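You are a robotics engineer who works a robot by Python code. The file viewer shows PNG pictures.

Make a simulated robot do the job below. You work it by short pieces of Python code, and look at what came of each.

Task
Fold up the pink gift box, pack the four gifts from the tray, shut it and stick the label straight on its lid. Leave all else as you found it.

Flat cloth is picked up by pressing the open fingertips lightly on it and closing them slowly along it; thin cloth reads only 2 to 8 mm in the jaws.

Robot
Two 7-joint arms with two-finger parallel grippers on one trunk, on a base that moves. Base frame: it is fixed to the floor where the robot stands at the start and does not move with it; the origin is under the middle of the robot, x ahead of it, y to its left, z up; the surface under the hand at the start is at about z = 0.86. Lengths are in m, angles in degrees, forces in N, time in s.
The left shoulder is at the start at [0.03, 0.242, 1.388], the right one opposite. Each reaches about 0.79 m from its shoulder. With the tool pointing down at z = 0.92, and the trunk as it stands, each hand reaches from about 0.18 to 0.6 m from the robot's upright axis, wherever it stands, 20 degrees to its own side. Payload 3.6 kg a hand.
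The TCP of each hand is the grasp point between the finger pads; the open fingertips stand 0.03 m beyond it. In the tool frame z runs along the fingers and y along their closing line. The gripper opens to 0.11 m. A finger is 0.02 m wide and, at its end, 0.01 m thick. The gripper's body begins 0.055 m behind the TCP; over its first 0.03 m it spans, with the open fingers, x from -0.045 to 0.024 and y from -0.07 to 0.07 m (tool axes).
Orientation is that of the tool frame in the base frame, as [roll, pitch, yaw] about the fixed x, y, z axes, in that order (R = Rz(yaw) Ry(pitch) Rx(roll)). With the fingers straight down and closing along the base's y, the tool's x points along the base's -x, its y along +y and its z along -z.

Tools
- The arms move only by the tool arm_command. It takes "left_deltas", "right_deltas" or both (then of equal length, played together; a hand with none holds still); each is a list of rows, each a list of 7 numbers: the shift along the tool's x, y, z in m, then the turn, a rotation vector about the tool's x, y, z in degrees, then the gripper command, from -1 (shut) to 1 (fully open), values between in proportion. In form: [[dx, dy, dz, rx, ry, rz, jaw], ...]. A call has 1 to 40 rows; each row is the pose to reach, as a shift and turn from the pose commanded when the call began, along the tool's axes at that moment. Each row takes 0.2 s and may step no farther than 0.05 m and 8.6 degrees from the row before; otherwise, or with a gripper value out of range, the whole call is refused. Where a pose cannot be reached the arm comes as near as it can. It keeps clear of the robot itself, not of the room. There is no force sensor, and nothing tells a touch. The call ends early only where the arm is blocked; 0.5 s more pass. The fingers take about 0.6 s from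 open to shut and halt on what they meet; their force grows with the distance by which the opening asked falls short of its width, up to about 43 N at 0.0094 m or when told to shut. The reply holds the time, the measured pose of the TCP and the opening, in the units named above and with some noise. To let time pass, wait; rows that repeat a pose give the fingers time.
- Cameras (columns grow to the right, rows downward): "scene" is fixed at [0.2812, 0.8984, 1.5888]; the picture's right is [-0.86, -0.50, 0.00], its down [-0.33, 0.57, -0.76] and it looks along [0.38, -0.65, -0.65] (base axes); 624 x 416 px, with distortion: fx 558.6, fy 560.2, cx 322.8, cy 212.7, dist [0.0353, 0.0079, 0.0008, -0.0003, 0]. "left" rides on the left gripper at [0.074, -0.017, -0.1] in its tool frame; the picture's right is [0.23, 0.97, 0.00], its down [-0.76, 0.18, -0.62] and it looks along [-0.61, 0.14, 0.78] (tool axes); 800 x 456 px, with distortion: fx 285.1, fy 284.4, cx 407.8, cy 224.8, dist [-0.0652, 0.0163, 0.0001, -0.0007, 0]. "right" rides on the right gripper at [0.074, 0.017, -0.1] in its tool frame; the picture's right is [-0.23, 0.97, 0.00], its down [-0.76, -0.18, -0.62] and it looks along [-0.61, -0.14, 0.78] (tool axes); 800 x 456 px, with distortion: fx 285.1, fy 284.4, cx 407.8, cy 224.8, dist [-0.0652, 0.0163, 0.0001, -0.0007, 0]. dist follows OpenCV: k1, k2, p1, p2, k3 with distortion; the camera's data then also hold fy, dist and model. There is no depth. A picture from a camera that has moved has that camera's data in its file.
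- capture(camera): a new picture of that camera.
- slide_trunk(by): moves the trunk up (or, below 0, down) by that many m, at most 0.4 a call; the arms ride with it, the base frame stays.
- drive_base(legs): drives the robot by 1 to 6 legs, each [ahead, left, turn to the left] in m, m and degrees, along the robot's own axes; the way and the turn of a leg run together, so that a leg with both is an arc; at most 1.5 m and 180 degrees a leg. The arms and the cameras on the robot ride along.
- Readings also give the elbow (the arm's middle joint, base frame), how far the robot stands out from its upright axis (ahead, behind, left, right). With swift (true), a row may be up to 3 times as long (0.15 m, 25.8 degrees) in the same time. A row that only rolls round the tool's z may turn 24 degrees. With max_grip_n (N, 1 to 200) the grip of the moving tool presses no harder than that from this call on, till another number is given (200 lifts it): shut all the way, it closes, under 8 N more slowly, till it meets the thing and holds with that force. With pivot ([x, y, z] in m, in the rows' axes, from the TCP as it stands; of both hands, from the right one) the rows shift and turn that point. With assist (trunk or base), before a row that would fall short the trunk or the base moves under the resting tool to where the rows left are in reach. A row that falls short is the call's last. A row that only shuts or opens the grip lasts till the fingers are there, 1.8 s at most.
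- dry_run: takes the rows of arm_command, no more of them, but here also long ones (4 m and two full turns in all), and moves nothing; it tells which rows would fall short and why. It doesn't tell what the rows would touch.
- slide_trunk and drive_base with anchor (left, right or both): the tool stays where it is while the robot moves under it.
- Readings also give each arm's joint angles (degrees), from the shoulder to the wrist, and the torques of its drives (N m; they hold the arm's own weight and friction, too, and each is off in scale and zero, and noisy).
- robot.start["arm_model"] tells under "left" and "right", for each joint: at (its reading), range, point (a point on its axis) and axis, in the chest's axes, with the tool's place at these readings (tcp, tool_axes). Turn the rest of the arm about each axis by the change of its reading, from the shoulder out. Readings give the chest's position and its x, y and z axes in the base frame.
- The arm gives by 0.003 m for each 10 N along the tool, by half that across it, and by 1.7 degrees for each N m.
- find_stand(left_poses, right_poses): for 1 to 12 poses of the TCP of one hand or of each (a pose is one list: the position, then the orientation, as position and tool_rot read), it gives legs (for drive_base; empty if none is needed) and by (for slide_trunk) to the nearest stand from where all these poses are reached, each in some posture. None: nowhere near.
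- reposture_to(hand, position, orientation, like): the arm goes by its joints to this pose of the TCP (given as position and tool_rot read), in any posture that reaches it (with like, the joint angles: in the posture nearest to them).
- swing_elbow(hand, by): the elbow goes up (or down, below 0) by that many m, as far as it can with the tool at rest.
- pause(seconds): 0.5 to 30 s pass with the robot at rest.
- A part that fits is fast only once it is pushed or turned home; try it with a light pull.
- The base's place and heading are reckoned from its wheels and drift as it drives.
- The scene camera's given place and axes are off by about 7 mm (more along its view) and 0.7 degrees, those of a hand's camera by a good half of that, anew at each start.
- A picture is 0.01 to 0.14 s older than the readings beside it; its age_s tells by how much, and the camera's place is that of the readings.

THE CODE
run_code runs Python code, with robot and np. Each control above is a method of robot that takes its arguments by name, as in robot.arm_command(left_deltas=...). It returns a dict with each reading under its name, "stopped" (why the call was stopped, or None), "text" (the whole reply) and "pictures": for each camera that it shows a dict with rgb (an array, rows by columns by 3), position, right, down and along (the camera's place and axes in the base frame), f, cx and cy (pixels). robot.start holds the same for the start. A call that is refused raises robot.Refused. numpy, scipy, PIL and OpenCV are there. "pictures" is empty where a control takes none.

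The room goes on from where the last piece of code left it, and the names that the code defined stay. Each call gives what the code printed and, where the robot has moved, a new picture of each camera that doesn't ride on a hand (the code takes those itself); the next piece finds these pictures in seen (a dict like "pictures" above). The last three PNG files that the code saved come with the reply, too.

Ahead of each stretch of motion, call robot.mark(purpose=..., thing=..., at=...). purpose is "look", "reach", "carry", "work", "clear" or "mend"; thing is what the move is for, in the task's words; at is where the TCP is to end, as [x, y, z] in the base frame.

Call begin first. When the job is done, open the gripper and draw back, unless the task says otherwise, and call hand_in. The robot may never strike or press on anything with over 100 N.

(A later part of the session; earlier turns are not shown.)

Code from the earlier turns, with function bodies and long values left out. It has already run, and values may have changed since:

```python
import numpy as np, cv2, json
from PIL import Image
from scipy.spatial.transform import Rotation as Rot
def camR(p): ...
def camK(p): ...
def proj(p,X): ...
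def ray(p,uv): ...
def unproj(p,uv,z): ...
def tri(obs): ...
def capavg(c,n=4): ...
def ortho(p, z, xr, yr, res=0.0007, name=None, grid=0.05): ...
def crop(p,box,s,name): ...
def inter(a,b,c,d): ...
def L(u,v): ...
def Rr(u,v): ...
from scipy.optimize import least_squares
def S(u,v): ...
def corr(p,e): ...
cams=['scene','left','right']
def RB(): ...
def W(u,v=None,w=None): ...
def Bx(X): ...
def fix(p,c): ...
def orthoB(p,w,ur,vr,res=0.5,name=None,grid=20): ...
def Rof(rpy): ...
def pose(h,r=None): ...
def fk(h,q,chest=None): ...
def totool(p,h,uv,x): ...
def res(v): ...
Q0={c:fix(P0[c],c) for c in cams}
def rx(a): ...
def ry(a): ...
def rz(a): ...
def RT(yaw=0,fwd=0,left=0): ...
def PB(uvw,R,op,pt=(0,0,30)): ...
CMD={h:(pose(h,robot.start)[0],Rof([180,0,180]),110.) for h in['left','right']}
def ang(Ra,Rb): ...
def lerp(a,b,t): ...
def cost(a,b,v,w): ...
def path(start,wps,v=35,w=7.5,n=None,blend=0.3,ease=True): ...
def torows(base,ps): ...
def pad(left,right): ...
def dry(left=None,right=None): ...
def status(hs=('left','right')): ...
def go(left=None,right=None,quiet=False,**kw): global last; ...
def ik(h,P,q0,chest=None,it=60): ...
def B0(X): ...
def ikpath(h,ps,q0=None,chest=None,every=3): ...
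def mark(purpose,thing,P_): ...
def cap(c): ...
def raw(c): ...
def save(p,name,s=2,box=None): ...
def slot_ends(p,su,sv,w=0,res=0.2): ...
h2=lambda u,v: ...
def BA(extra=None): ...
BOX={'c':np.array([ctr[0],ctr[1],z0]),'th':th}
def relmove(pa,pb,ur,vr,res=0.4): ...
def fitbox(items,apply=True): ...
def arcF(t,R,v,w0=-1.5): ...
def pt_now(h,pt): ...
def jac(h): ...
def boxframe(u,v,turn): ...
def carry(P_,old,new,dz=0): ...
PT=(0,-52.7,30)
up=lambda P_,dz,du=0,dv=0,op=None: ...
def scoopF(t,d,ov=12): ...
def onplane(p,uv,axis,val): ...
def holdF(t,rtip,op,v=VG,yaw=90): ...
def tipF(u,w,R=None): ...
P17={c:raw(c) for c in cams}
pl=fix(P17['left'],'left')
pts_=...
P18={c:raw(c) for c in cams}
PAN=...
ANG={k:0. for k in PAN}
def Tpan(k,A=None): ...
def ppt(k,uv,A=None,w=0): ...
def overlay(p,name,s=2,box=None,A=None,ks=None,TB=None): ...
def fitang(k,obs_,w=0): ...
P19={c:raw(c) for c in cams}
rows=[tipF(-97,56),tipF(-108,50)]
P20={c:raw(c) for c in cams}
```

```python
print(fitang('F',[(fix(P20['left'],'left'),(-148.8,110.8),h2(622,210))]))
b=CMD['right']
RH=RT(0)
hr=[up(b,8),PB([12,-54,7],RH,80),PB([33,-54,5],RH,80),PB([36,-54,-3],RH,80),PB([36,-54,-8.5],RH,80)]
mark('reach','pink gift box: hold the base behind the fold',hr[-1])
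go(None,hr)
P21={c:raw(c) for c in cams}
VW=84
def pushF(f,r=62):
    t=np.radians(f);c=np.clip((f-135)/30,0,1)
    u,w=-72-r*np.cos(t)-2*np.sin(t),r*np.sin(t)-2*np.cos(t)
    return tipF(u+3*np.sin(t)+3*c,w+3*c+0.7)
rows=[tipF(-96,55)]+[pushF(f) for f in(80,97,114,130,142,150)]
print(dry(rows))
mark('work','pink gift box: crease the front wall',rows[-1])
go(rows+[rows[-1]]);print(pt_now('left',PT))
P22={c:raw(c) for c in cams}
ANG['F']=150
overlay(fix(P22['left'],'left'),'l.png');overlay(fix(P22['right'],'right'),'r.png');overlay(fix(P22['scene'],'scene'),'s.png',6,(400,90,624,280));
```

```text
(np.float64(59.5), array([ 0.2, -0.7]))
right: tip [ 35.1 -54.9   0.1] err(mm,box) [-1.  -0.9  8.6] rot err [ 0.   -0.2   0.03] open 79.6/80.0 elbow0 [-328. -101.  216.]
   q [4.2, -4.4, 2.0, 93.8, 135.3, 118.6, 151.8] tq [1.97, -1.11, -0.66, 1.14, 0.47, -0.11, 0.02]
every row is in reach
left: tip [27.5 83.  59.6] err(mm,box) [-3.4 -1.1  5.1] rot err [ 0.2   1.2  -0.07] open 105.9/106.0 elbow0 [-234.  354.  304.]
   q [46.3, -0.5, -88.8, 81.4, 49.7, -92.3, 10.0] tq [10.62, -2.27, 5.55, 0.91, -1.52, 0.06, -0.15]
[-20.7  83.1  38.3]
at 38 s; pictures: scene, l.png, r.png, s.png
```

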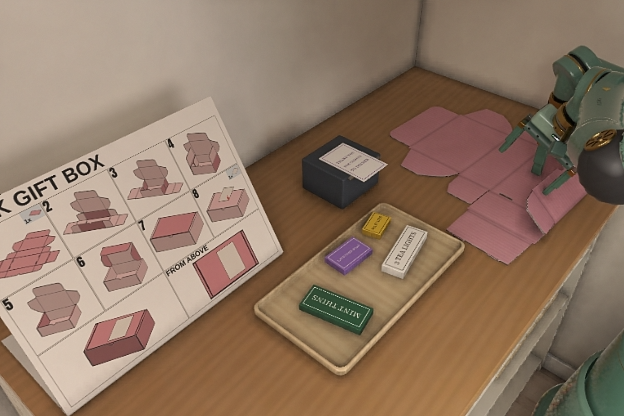

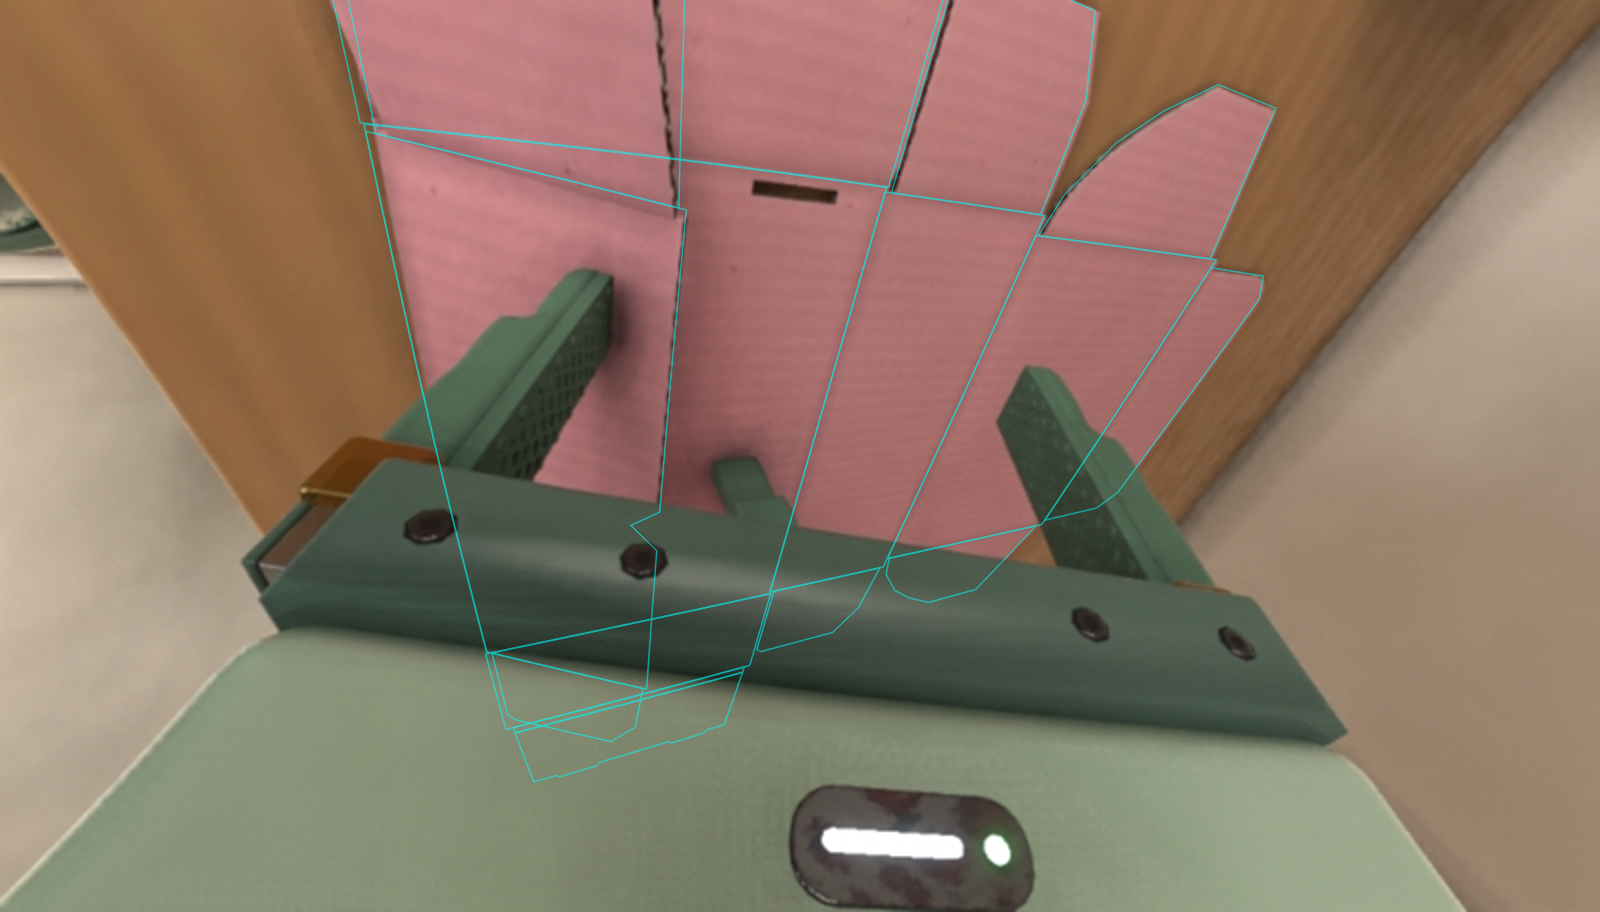

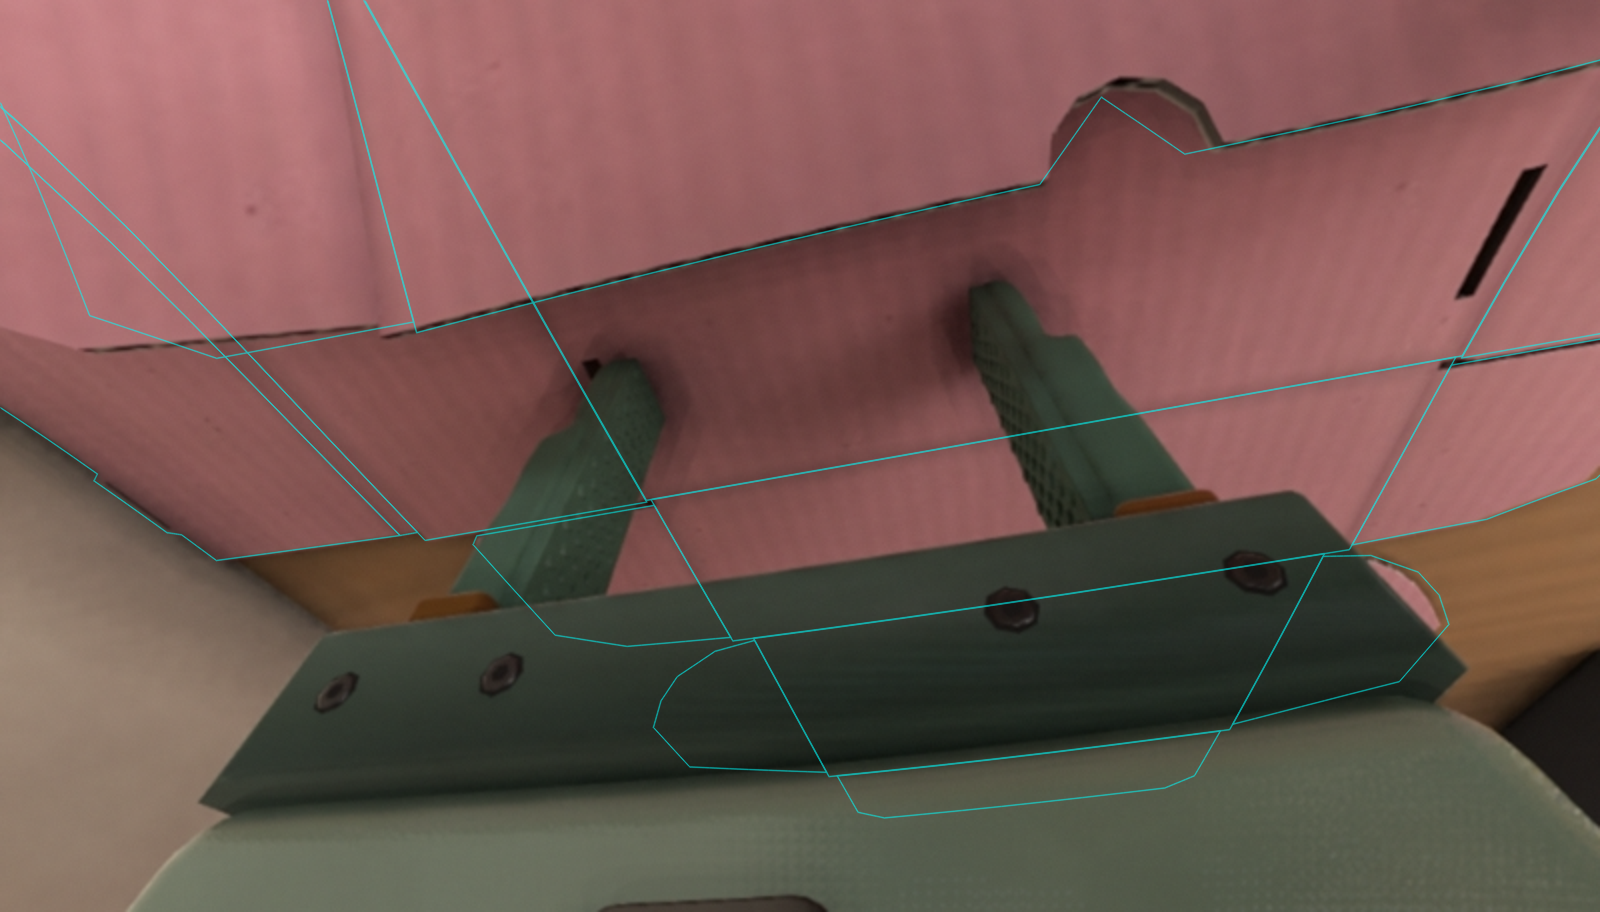

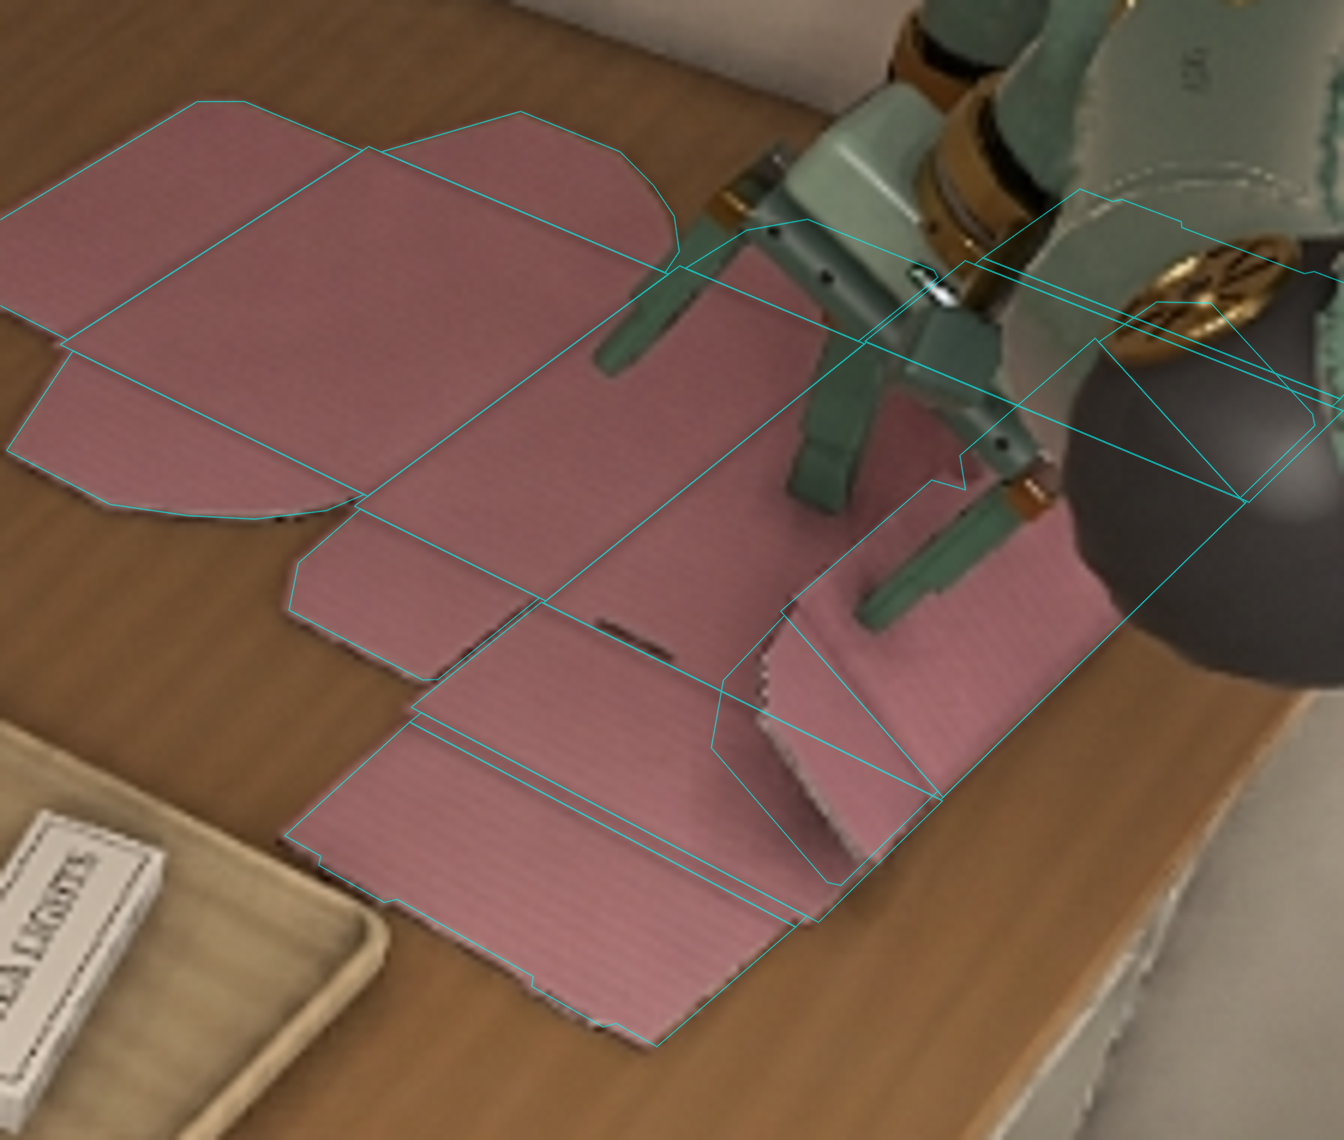

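```python
print(fitang('F',[(fix(P22['right'],'right'),(-148.8,-110.8),h2(383,338)),(fix(P22['left'],'left'),(-148.8,110.8),h2(686,219))]))
last=robot.pause(seconds=3);status(['left'])
P23={c:raw(c) for c in cams}
Image.fromarray(np.vstack([P22['left']['rgb'][:260],P23['left']['rgb'][:260]])).resize((1600,1040)).save('a.png')
rows=[tipF(-72-62*np.cos(np.radians(f))-2,62*np.sin(np.radians(f))+1) for f in(140,122,104,88,74)]
mark('work','pink gift box: let the front wall settle',rows[-1])
go(rows+[rows[-1]]);print(pt_now('left',PT))
P24={c:raw(c) for c in cams}
ANG['F']=80
overlay(fix(P24['left'],'left'),'l.png');overlay(fix(P24['scene'],'scene'),'s.png',6,(400,90,624,280));
```

```text
(np.float64(145.5), array([ 1.6, -4. , -4.2, -1.2]))
left: tip [28.1 82.9 59.1] err(mm,box) [-2.9 -1.1  4.6] rot err [ 0.1   0.9  -0.27] open 105.9/106.0 elbow0 [-234.  354.  304.]
   q [46.3, -0.4, -88.9, 81.4, 49.4, -92.1, 10.1] tq [11.6, -1.73, 6.11, 1.75, -1.33, -0.02, -0.08]
left: tip [-44.9  82.2  82.1] err(mm,box) [-1.6 -1.8  1.7] rot err [ 0.1  -0.1   0.13] open 105.3/106.0 elbow0 [-256.  381.  287.]
   q [41.7, 4.5, -90.8, 100.2, 50.4, -108.5, 24.2] tq [9.4, -3.49, 5.53, 3.62, -0.33, -0.1, -0.25]
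[-92.6  82.2  59.8]
at 43 s; pictures: scene, a.png, l.png, s.png
```

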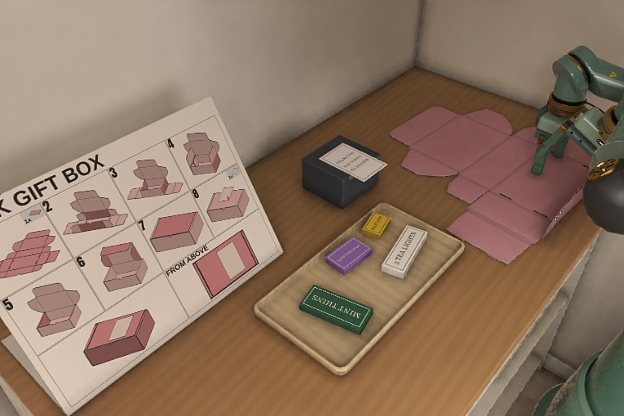

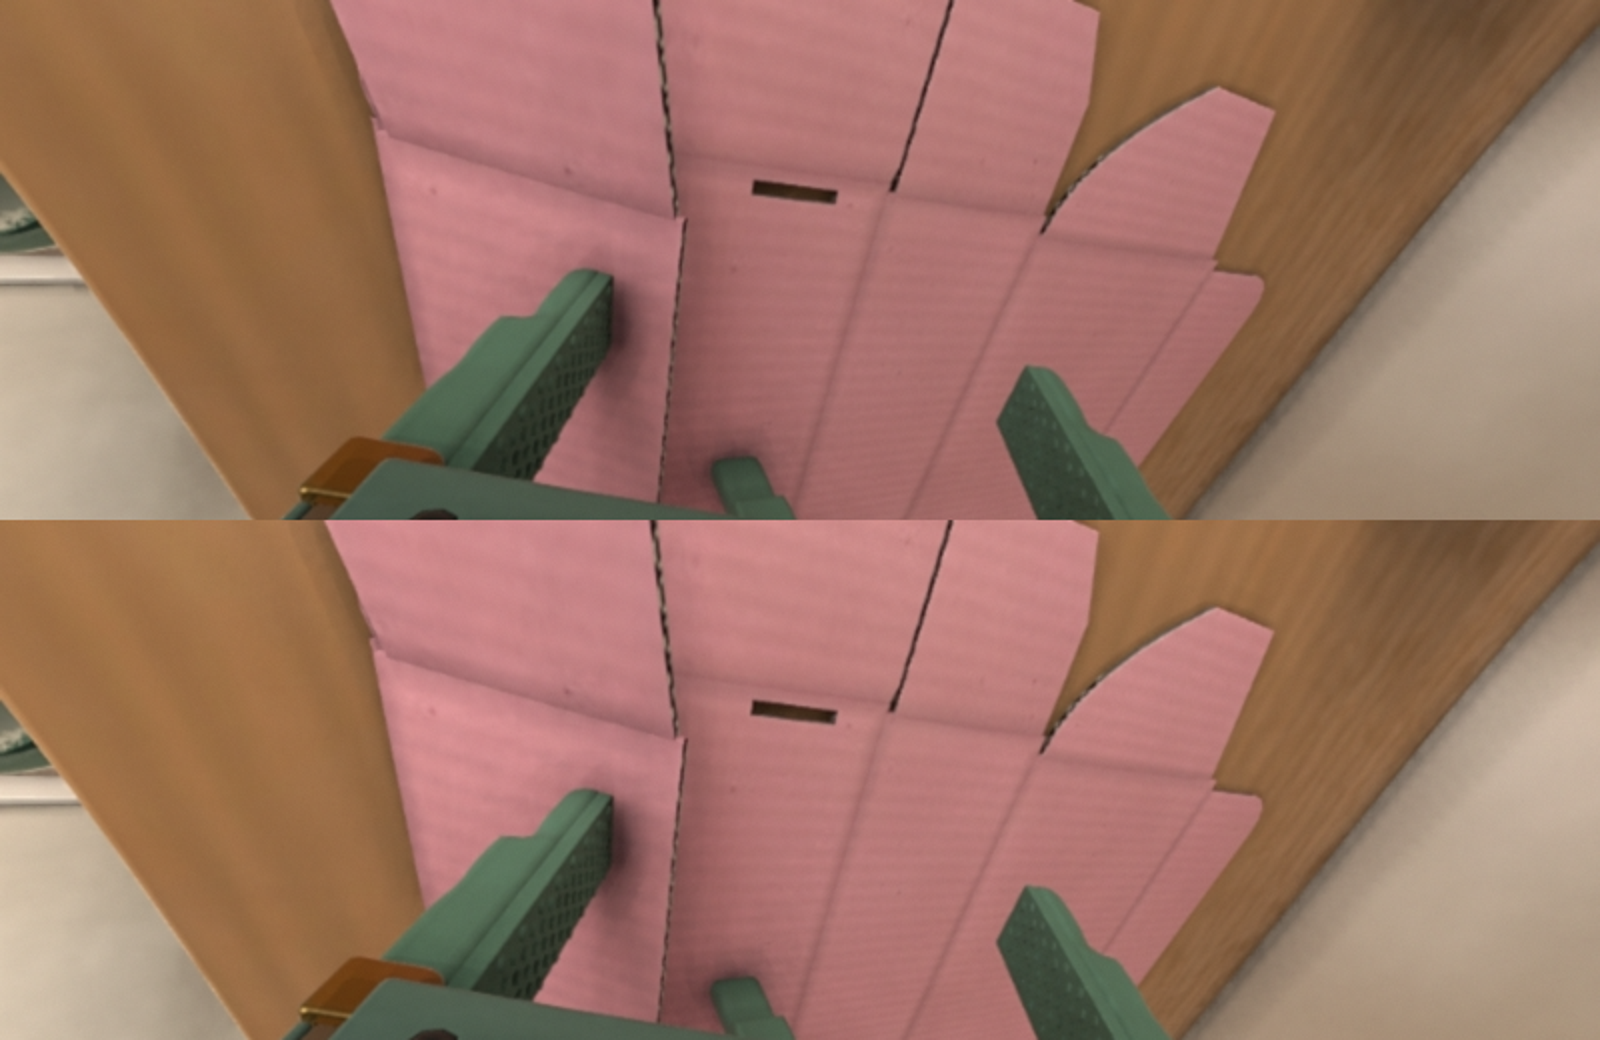

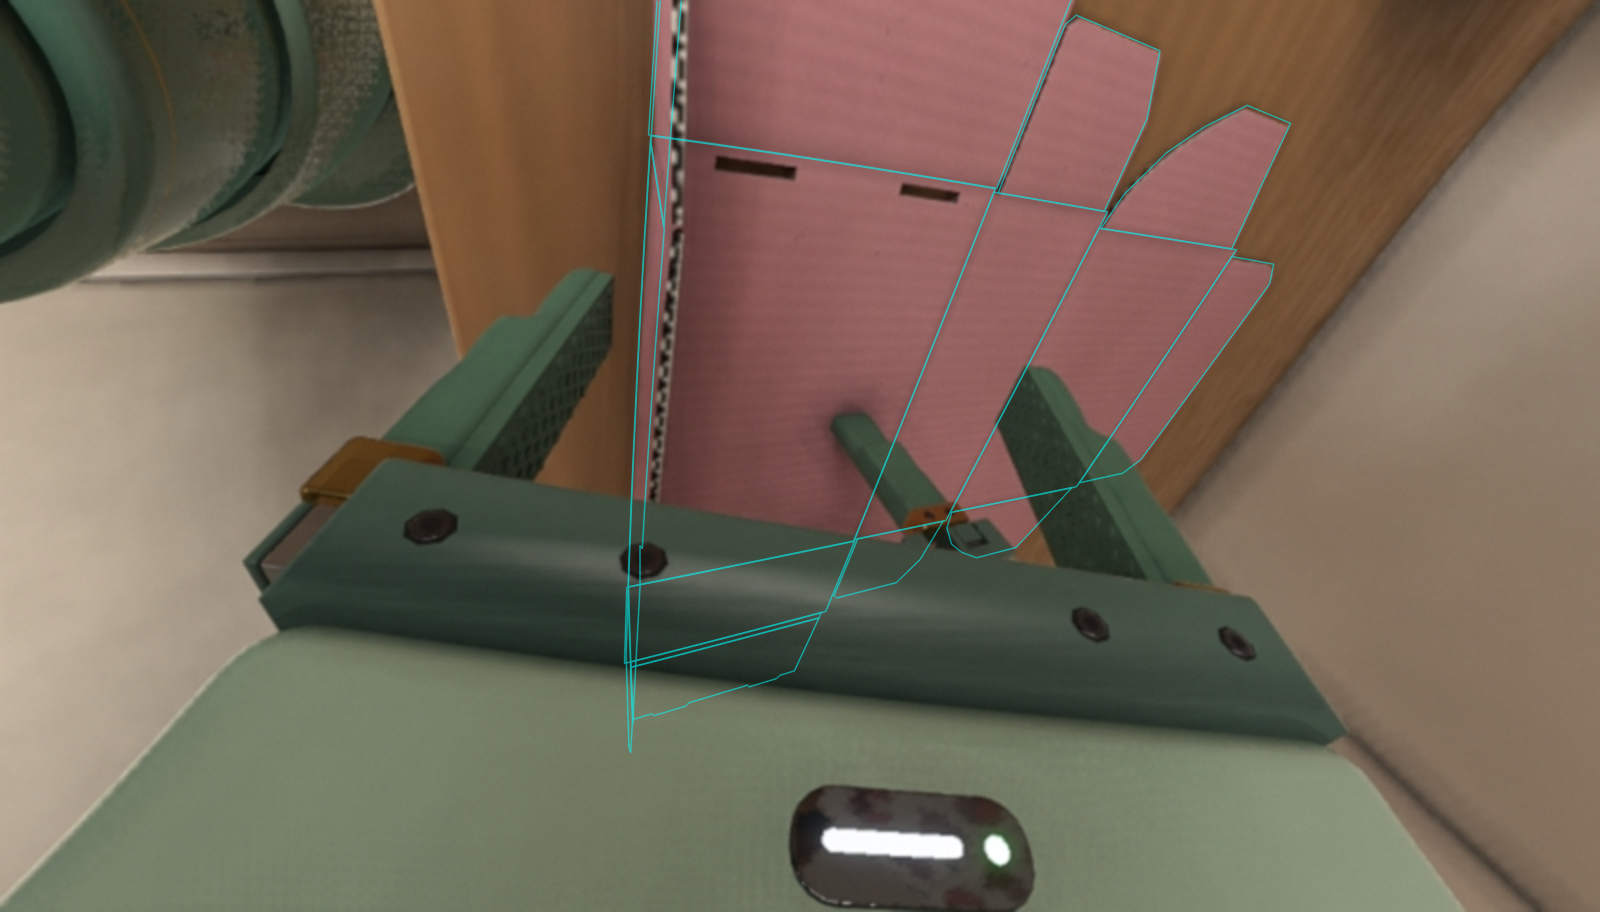

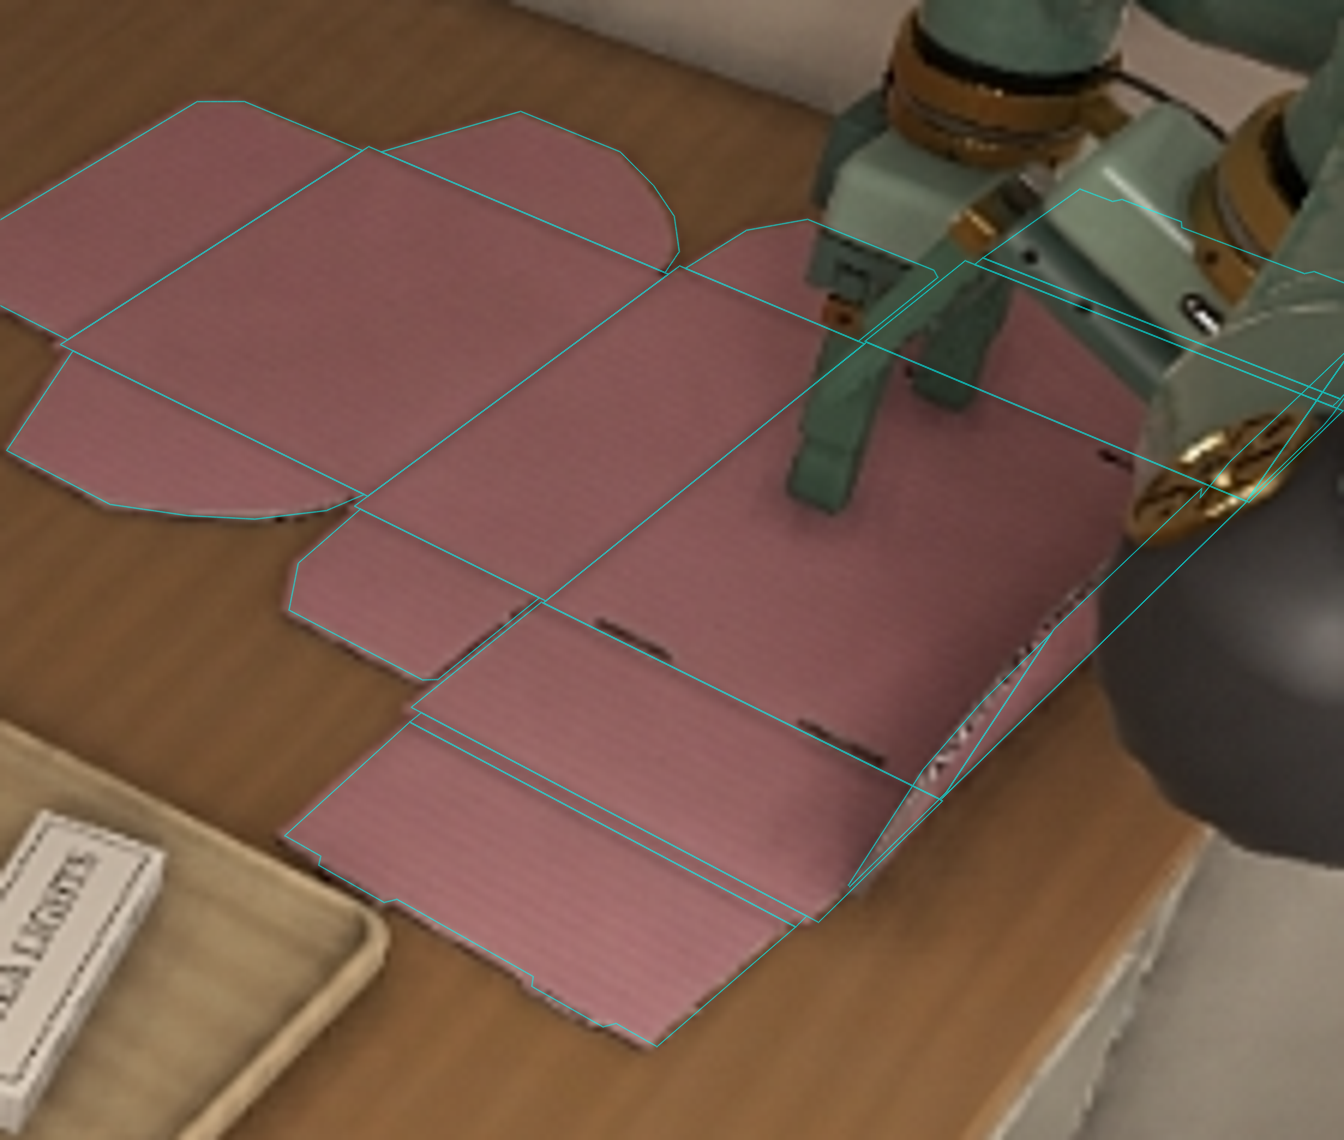

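```python
print(fitang('F',[(fix(P24['left'],'left'),(-148.8,110.8),h2(682,228))]))
VW=82
rows=[pushF(f) for f in(88,108,128,143,153,158)]
mark('work','pink gift box: crease the front wall',rows[-1])
go(rows+[rows[-1]]);print(pt_now('left',PT))
P25={c:raw(c) for c in cams}
rows=[tipF(-72-62*np.cos(np.radians(f))-2,62*np.sin(np.radians(f))+1) for f in(146,126,106,90,80)]
mark('work','pink gift box: let the front wall settle',rows[-1])
go(rows+[rows[-1]]);print(pt_now('left',PT))
P26={c:raw(c) for c in cams}
ANG['F']=152
overlay(fix(P25['left'],'left'),'a.png')
ANG['F']=88
overlay(fix(P26['left'],'left'),'l.png');overlay(fix(P26['scene'],'scene'),'s.png',6,(400,90,624,280));
```

```text
(np.float64(82.6), array([-0.2,  1.8]))
left: tip [32.8 83.3 52.2] err(mm,box) [-2.4  1.3  4.7] rot err [ 0.1   1.6  -0.27] open 105.9/106.0 elbow0 [-229.  350.  304.]
   q [46.6, -1.4, -88.8, 79.0, 50.0, -90.7, 8.5] tq [10.77, -1.58, 5.54, 0.14, -1.87, 0.29, -0.03]
[-15.6  83.5  31.2]
left: tip [-35.6  82.5  84. ] err(mm,box) [1.3 0.4 2.2] rot err [ 0.   -0.1   0.13] open 105.4/106.0 elbow0 [-253.  379.  286.]
   q [42.3, 4.0, -90.4, 98.9, 50.5, -107.6, 23.1] tq [8.49, -3.52, 5.55, 3.38, -0.3, -0.18, -0.22]
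[-83.4  82.3  61.7]
at 48 s; pictures: scene, a.png, l.png, s.png
```

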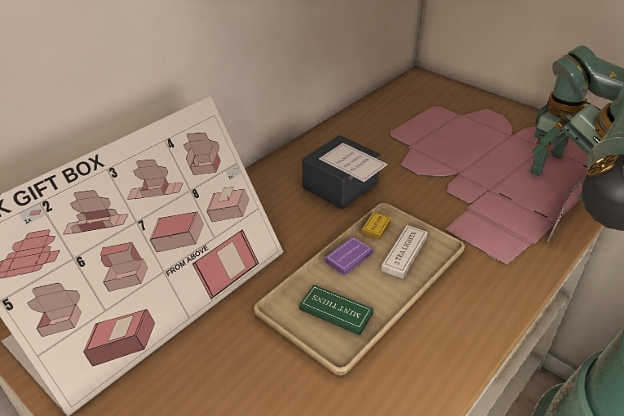

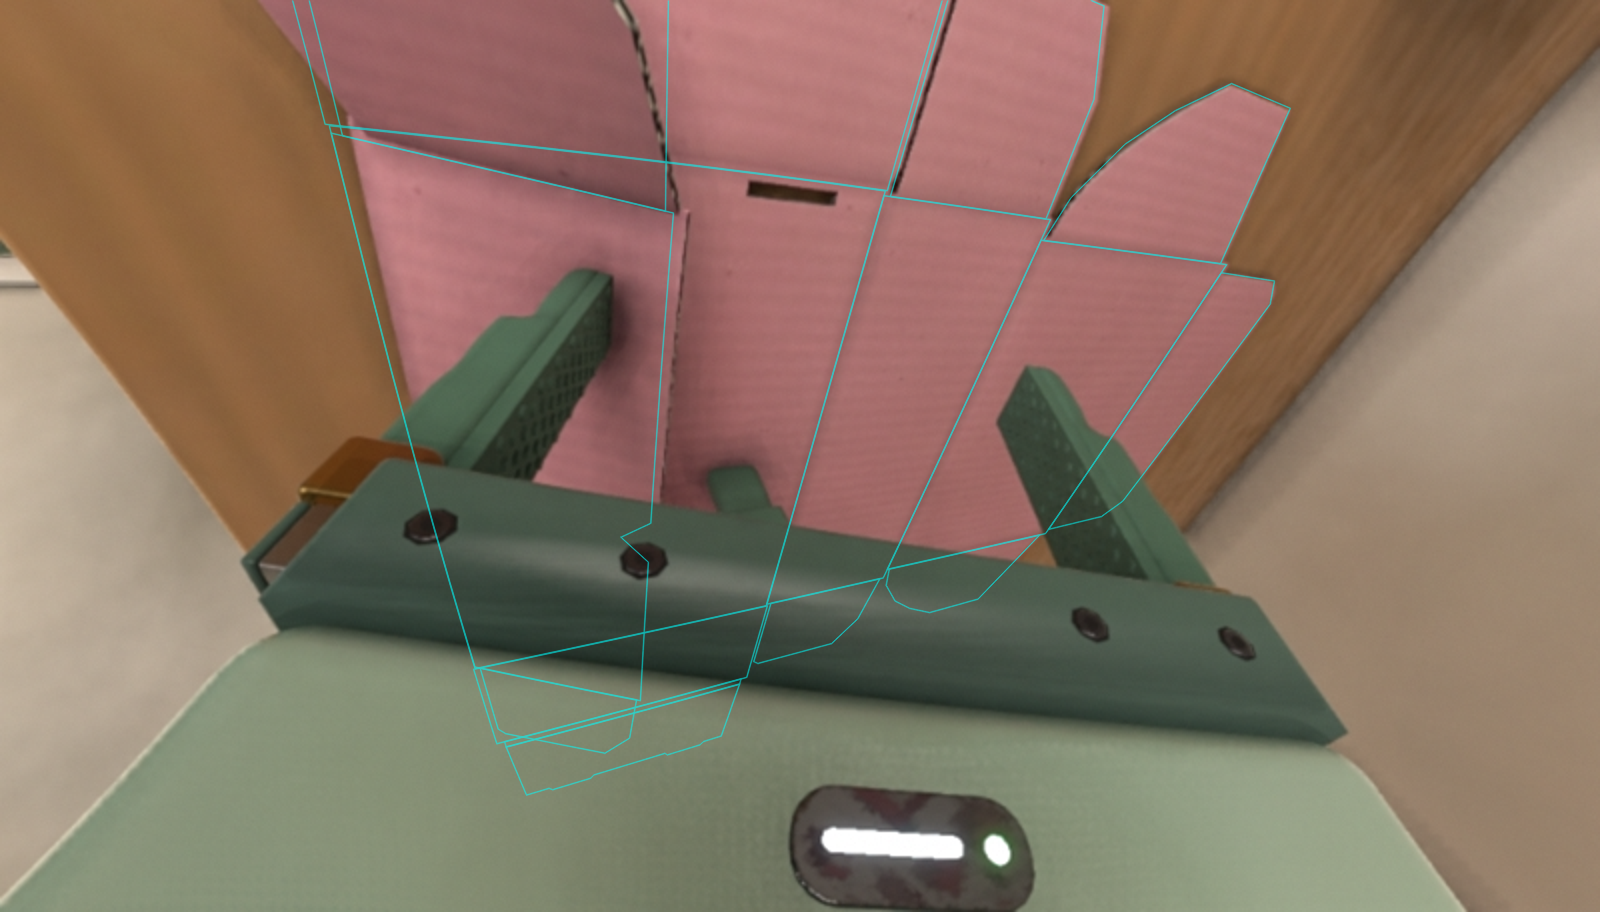

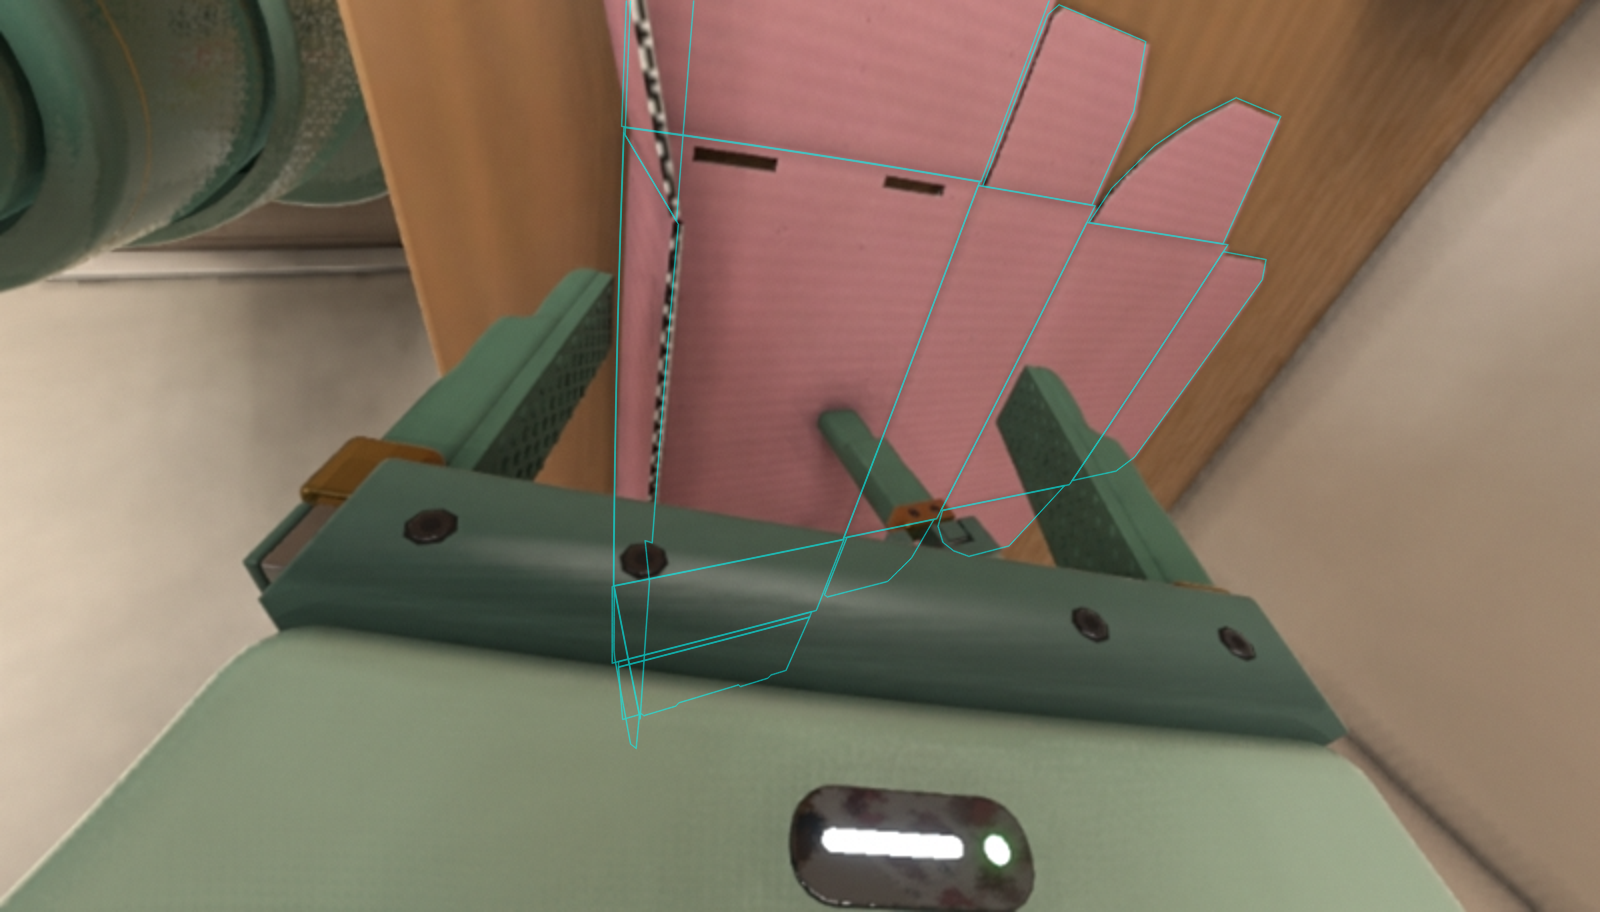

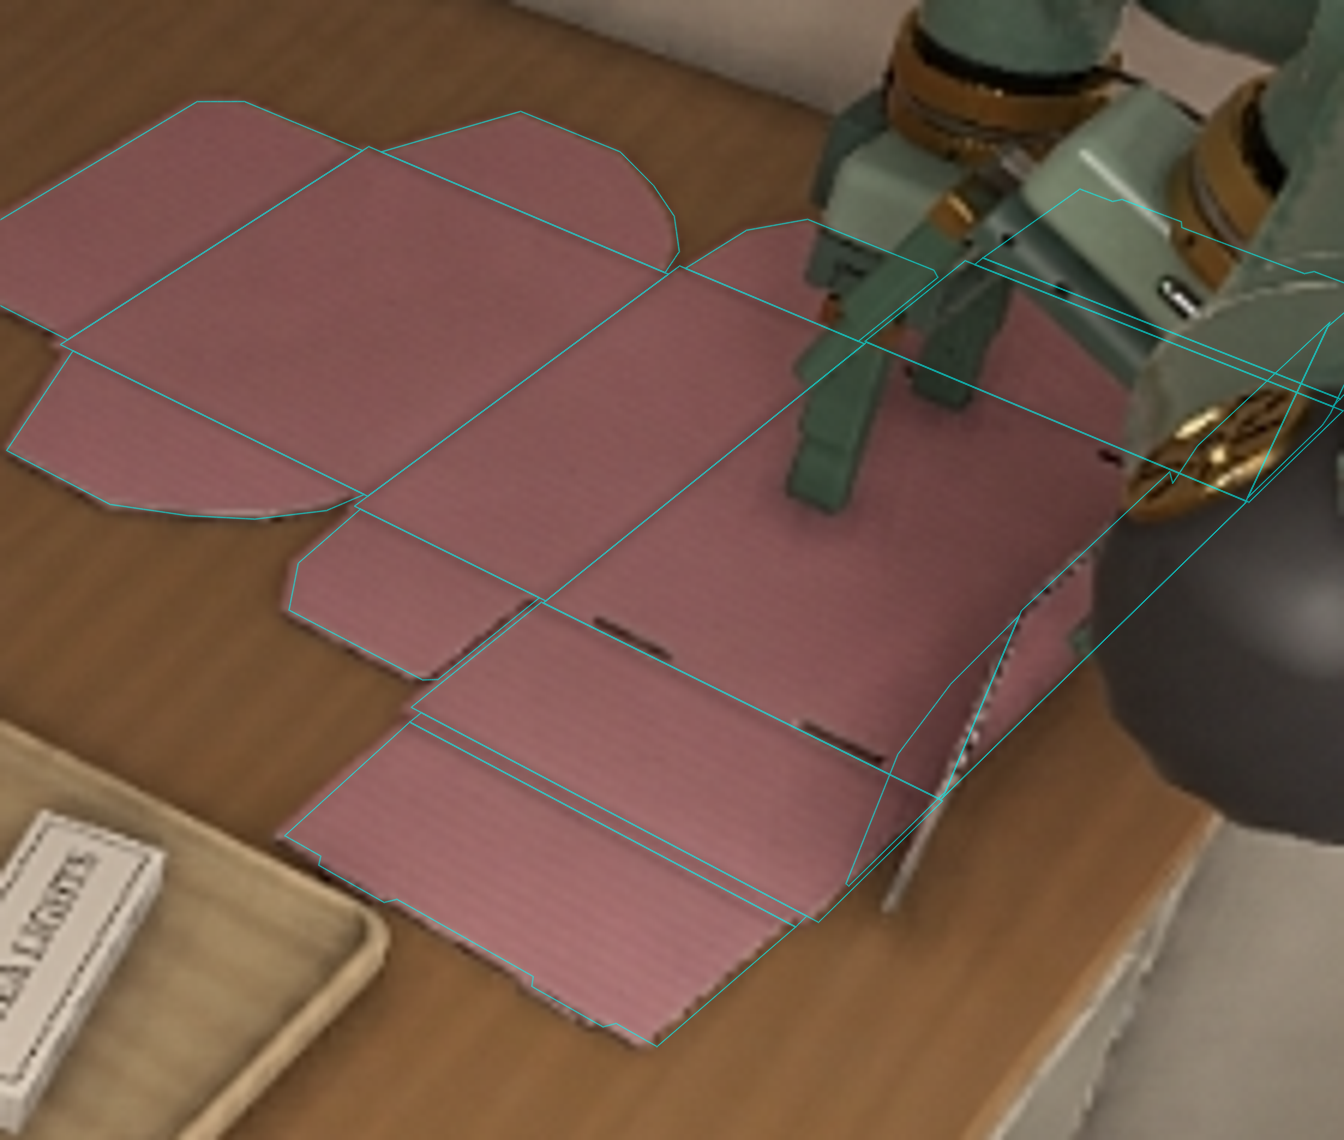

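```python
ANG['F']=88;ANG['eFL']=-18;ANG['eFR']=-18
print(totool.__name__)
t,R=pose('left',robot.start);p=Q0['left']
def tt(uv,x):
    d=ray(p,uv)@R;o=(p['position']-t)@R
    return ((o+d*((x-o[0])/d[:,0])[:,None])*1000).round(1)
c7=lambda u,v:(130+u/7-.5,110+v/7-.5)
print(tt([c7(1203,187),c7(1100,163),c7(1050,180),c7(925,322),c7(810,330),c7(660,490),c7(375,750),c7(265,750)],0.01))
def grid3(xr,yr,zr,st=12):
    g=[np.linspace(a,b,max(2,int(np.ceil((b-a)/st))+1)) for a,b in(xr,yr,zr)]
    G=np.stack(np.meshgrid(*g,indexing='ij'),-1).reshape(-1,3)
    m=np.zeros(len(G),bool)
    for i,(a,b) in enumerate((xr,yr,zr)): m|=np.isclose(G[:,i],a)|np.isclose(G[:,i],b)
    return G[m]
def handpts(h,op):
    sy=-17 if h=='left' else 17
    D={}
    for s,n in((1,'f+'),(-1,'f-')):
        f=np.vstack([grid3((-10,10),(op/2,op/2+10),(5,30),5),grid3((-10,10),(op/2,op/2+17),(-55,5),7)]);f[:,1]*=s;D[n]=f
    D['body']=np.vstack([grid3((-45,24),(-70,70),(-85,-55),9),grid3((-50,28),(-62,62),(-115,-85))])
    a=np.linspace(0,2*np.pi,16,endpoint=False)
    D['wrist']=np.array([[43*np.cos(x),43*np.sin(x),z] for x in a for z in np.linspace(-230,-115,8)])
    D['cam']=grid3((58,104),(sy-22,sy+22),(-130,-84))
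    return D
OBS={'table':((-204,445),(-273,1000),(-900,-2)),'wall':((-1500,1000),(-500,-278),(-900,1500)),'tray':((-52,148),(288,655),(-2,15)),
'gifts':((-15,140),(325,605),(0,28)),'disp':((192,304),(234,360),(0,75)),'label':((159,277),(260,341),(72,78)),'card':((198,400),(520,950),(0,300))}
def sdbox(X,b):
    lo=np.array([x[0] for x in b]);hi=np.array([x[1] for x in b]);d=np.maximum(lo-X,X-hi)
    return np.linalg.norm(np.maximum(d,0),axis=1)+np.minimum(d.max(1),0)
def dpanel(Xb,k,A=None):
    R,t=Tpan(k,A);L_=(Xb-t)@R;poly=np.array(PAN[k][2],np.float32)
    a=poly;b=np.roll(poly,-1,0);ab=b-a
    tt_=np.clip(((L_[:,None,:2]-a)*ab).sum(-1)/(ab*ab).sum(-1),0,1)
    d2=np.linalg.norm(L_[:,None,:2]-a-tt_[...,None]*ab,axis=-1).min(1)
    y=L_[:,1:2];x=L_[:,0:1]
    with np.errstate(all='ignore'): cr=((a[:,1]>y)!=(b[:,1]>y))&(x<a[:,0]+(y-a[:,1])*ab[:,0]/ab[:,1])
    d2[cr.sum(1)%2==1]=0
    return np.hypot(d2,np.maximum(np.abs(L_[:,2]+1)-1,0))
def clear(h,P_,pts=None,A=None,lim=15,skip=(),TBi=None):
    out={};D={k:P_[0]+v@P_[1].T/1000 for k,v in handpts(h,P_[2]).items()};rad={k:0 for k in D}
    if pts is not None:
        D['fore']=np.linspace(pts[3],pts[5],14);rad['fore']=50;D['upper']=np.linspace(pts[1],pts[3],8);rad['upper']=62
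    for k,X in D.items():
        X0_=B0(X);Xb=Bx(X)
        if TBi: Xb=TBi(Xb)
        for o,b in OBS.items():
            d=sdbox(X0_,b).min()-rad[k]
            if d<lim and (k,o) not in skip: out[k+':'+o]=round(float(d))
        for o in PAN:
            if (k,o) in skip: continue
            d=dpanel(Xb,o,A).min()-rad[k]
            if d<lim: out[k+':'+o]=round(float(d))
    return out
def flapgrip(th_,e,r=135,gam=0,ins=30,op=0,side=1,lid=0):
    A=dict(ANG,B=th_,lid=lid);k='dL' if side>0 else 'dR';A[k]=e
    R,t=Tpan(k,A);tip=R@np.array([72+r,side*(102.5+ins),-1])+t
    g=np.radians(gam);d=R@np.array([np.sin(g),side*np.cos(g),0]);x=R@np.array([np.cos(g),-side*np.sin(g),0]);z=-d
    return PB(tip,RB()@np.c_[x,np.cross(z,x),z],op),A
cur=dict(BOX)
for s_,gam,dz in((105,0,0),(110,5,0),(110,5,-0.06)):
    BOX.update(boxframe(-s_,14,5));print('---',s_,gam,dz)
    ch=(np.array(last['chest position'])+[0,0,dz],np.array(last['chest axes']).T)
    q=last['left_joint angles'];P1_,_=flapgrip(14,55,gam=gam)
    for P_ in path(CMD['left'],[P1_]): q,e_,pts=ik('left',P_,q,ch)
    for th_,e in((14,55),(30,47),(45,40),(60,32),(75,24),(90,14),(105,4),(120,-6),(135,-16),(150,-25)):
        P_,A=flapgrip(th_,e,gam=gam);q,e_,pts=ik('left',P_,q,ch)
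        print(th_,q.round(0),round(e_*1000,1),B0(pts[3]).round(0),clear('left',P_,pts,A,skip=[('f+','dL'),('f-','dL')]))
BOX.update(cur)
```

```text
totool
[[ 10.  -54.7  28.4]
 [ 10.  -61.6  28.9]
 [ 10.  -63.5  24.8]
 [ 10.  -63.1   3.7]
 [ 10.  -68.    0.4]
 [ 10.  -67.5 -17. ]
 [ 10.  -68.5 -38.2]
 [ 10.  -72.1 -39.2]]
--- 105 0 0
14 [  63.    7.  -99.   49.  116.  -38. -154.] 0.0 [-191.  405.  369.] {}
30 [  63.   19. -103.   71.   97.  -14. -156.] 0.0 [-211.  468.  372.] {}
45 [  57.   26. -100.   81.   76.    1. -159.] 0.0 [-241.  500.  356.] {}
60 [  58.   28. -108.   83.   60.   22. -164.] 0.0 [-248.  512.  359.] {}
75 [  54.   30. -107.   80.   38.   36. -168.] 0.0 [-265.  516.  343.] {}
90 [  49.   29. -102.   74.   13.   50. -170.] 0.0 [-277.  511.  327.] {}
105 [  43.   29.  -91.   70.  -15.   59. -171.] 0.0 [-294.  504.  307.] {}
120 [  35.   27.  -76.   69.  -45.   67. -171.] 0.0 [-314.  495.  288.] {}
135 [  27.   25.  -61.   74.  -75.   73. -172.] 0.0 [-340.  483.  267.] {}
150 [  22.   26.  -55.   82.  -95.   72. -172.] 7.7 [-349.  495.  270.] {}
--- 110 5 0
14 [  61.    4.  -92.   43.  118.  -49. -156.] 0.0 [-191.  391.  364.] {}
30 [  59.   19.  -94.   69.  102.  -27. -159.] 0.0 [-218.  466.  360.] {}
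45 [  50.   26.  -85.   81.   90.  -17. -172.] 0.7 [-262.  498.  331.] {}
60 [  72.   24. -127.   85.   77.   29. -172.] 0.0 [-209.  500.  408.] {}
75 [  60.   30. -115.   85.   48.   33. -172.] 0.0 [-249.  521.  367.] {}
90 [  55.   31. -109.   81.   22.   43. -172.] 0.0 [-266.  523.  348.] {}
105 [  48.   32. -100.   77.   -5.   49. -172.] 0.0 [-284.  521.  329.] {}
120 [  43.   32.  -90.   77.  -30.   53. -172.] 0.0 [-301.  519.  314.] {}
135 [  39.   33.  -84.   82.  -50.   52. -172.] 0.0 [-313.  521.  307.] {}
150 [  41.   34.  -89.   88.  -60.   42. -172.] 0.0 [-312.  529.  314.] {}
--- 110 5 -0.06
14 [  63.   11.  -84.   58.  107.  -57. -140.] 0.0 [-192.  427.  318.] {}
30 [  59.   23.  -84.   80.   90.  -39. -142.] 0.0 [-225.  487.  305.] {}
45 [  53.   30.  -82.   92.   77.  -25. -151.] 0.0 [-260.  518.  290.] {}
60 [  62.   35. -101.   96.   76.    4. -170.] 0.0 [-254.  542.  326.] {}
75 [  63.   36. -108.   97.   52.   21. -170.] 0.0 [-259.  549.  329.] {}
90 [  61.   37. -109.   94.   28.   34. -171.] 0.0 [-264.  550.  323.] {}
105 [  58.   37. -105.   91.    5.   41. -171.] 0.0 [-274.  550.  310.] {}
120 [  55.   37. -100.   91.  -16.   44. -171.] 0.0 [-282.  550.  302.] {}
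135 [  55.   38.  -99.   95.  -33.   41. -171.] 0.0 [-283.  552.  303.] {}
150 [  59.   38. -107.  101.  -41.   30. -171.] 0.0 [-272.  554.  318.] {}
at 48 s; pictures: none, as the robot has not moved
```

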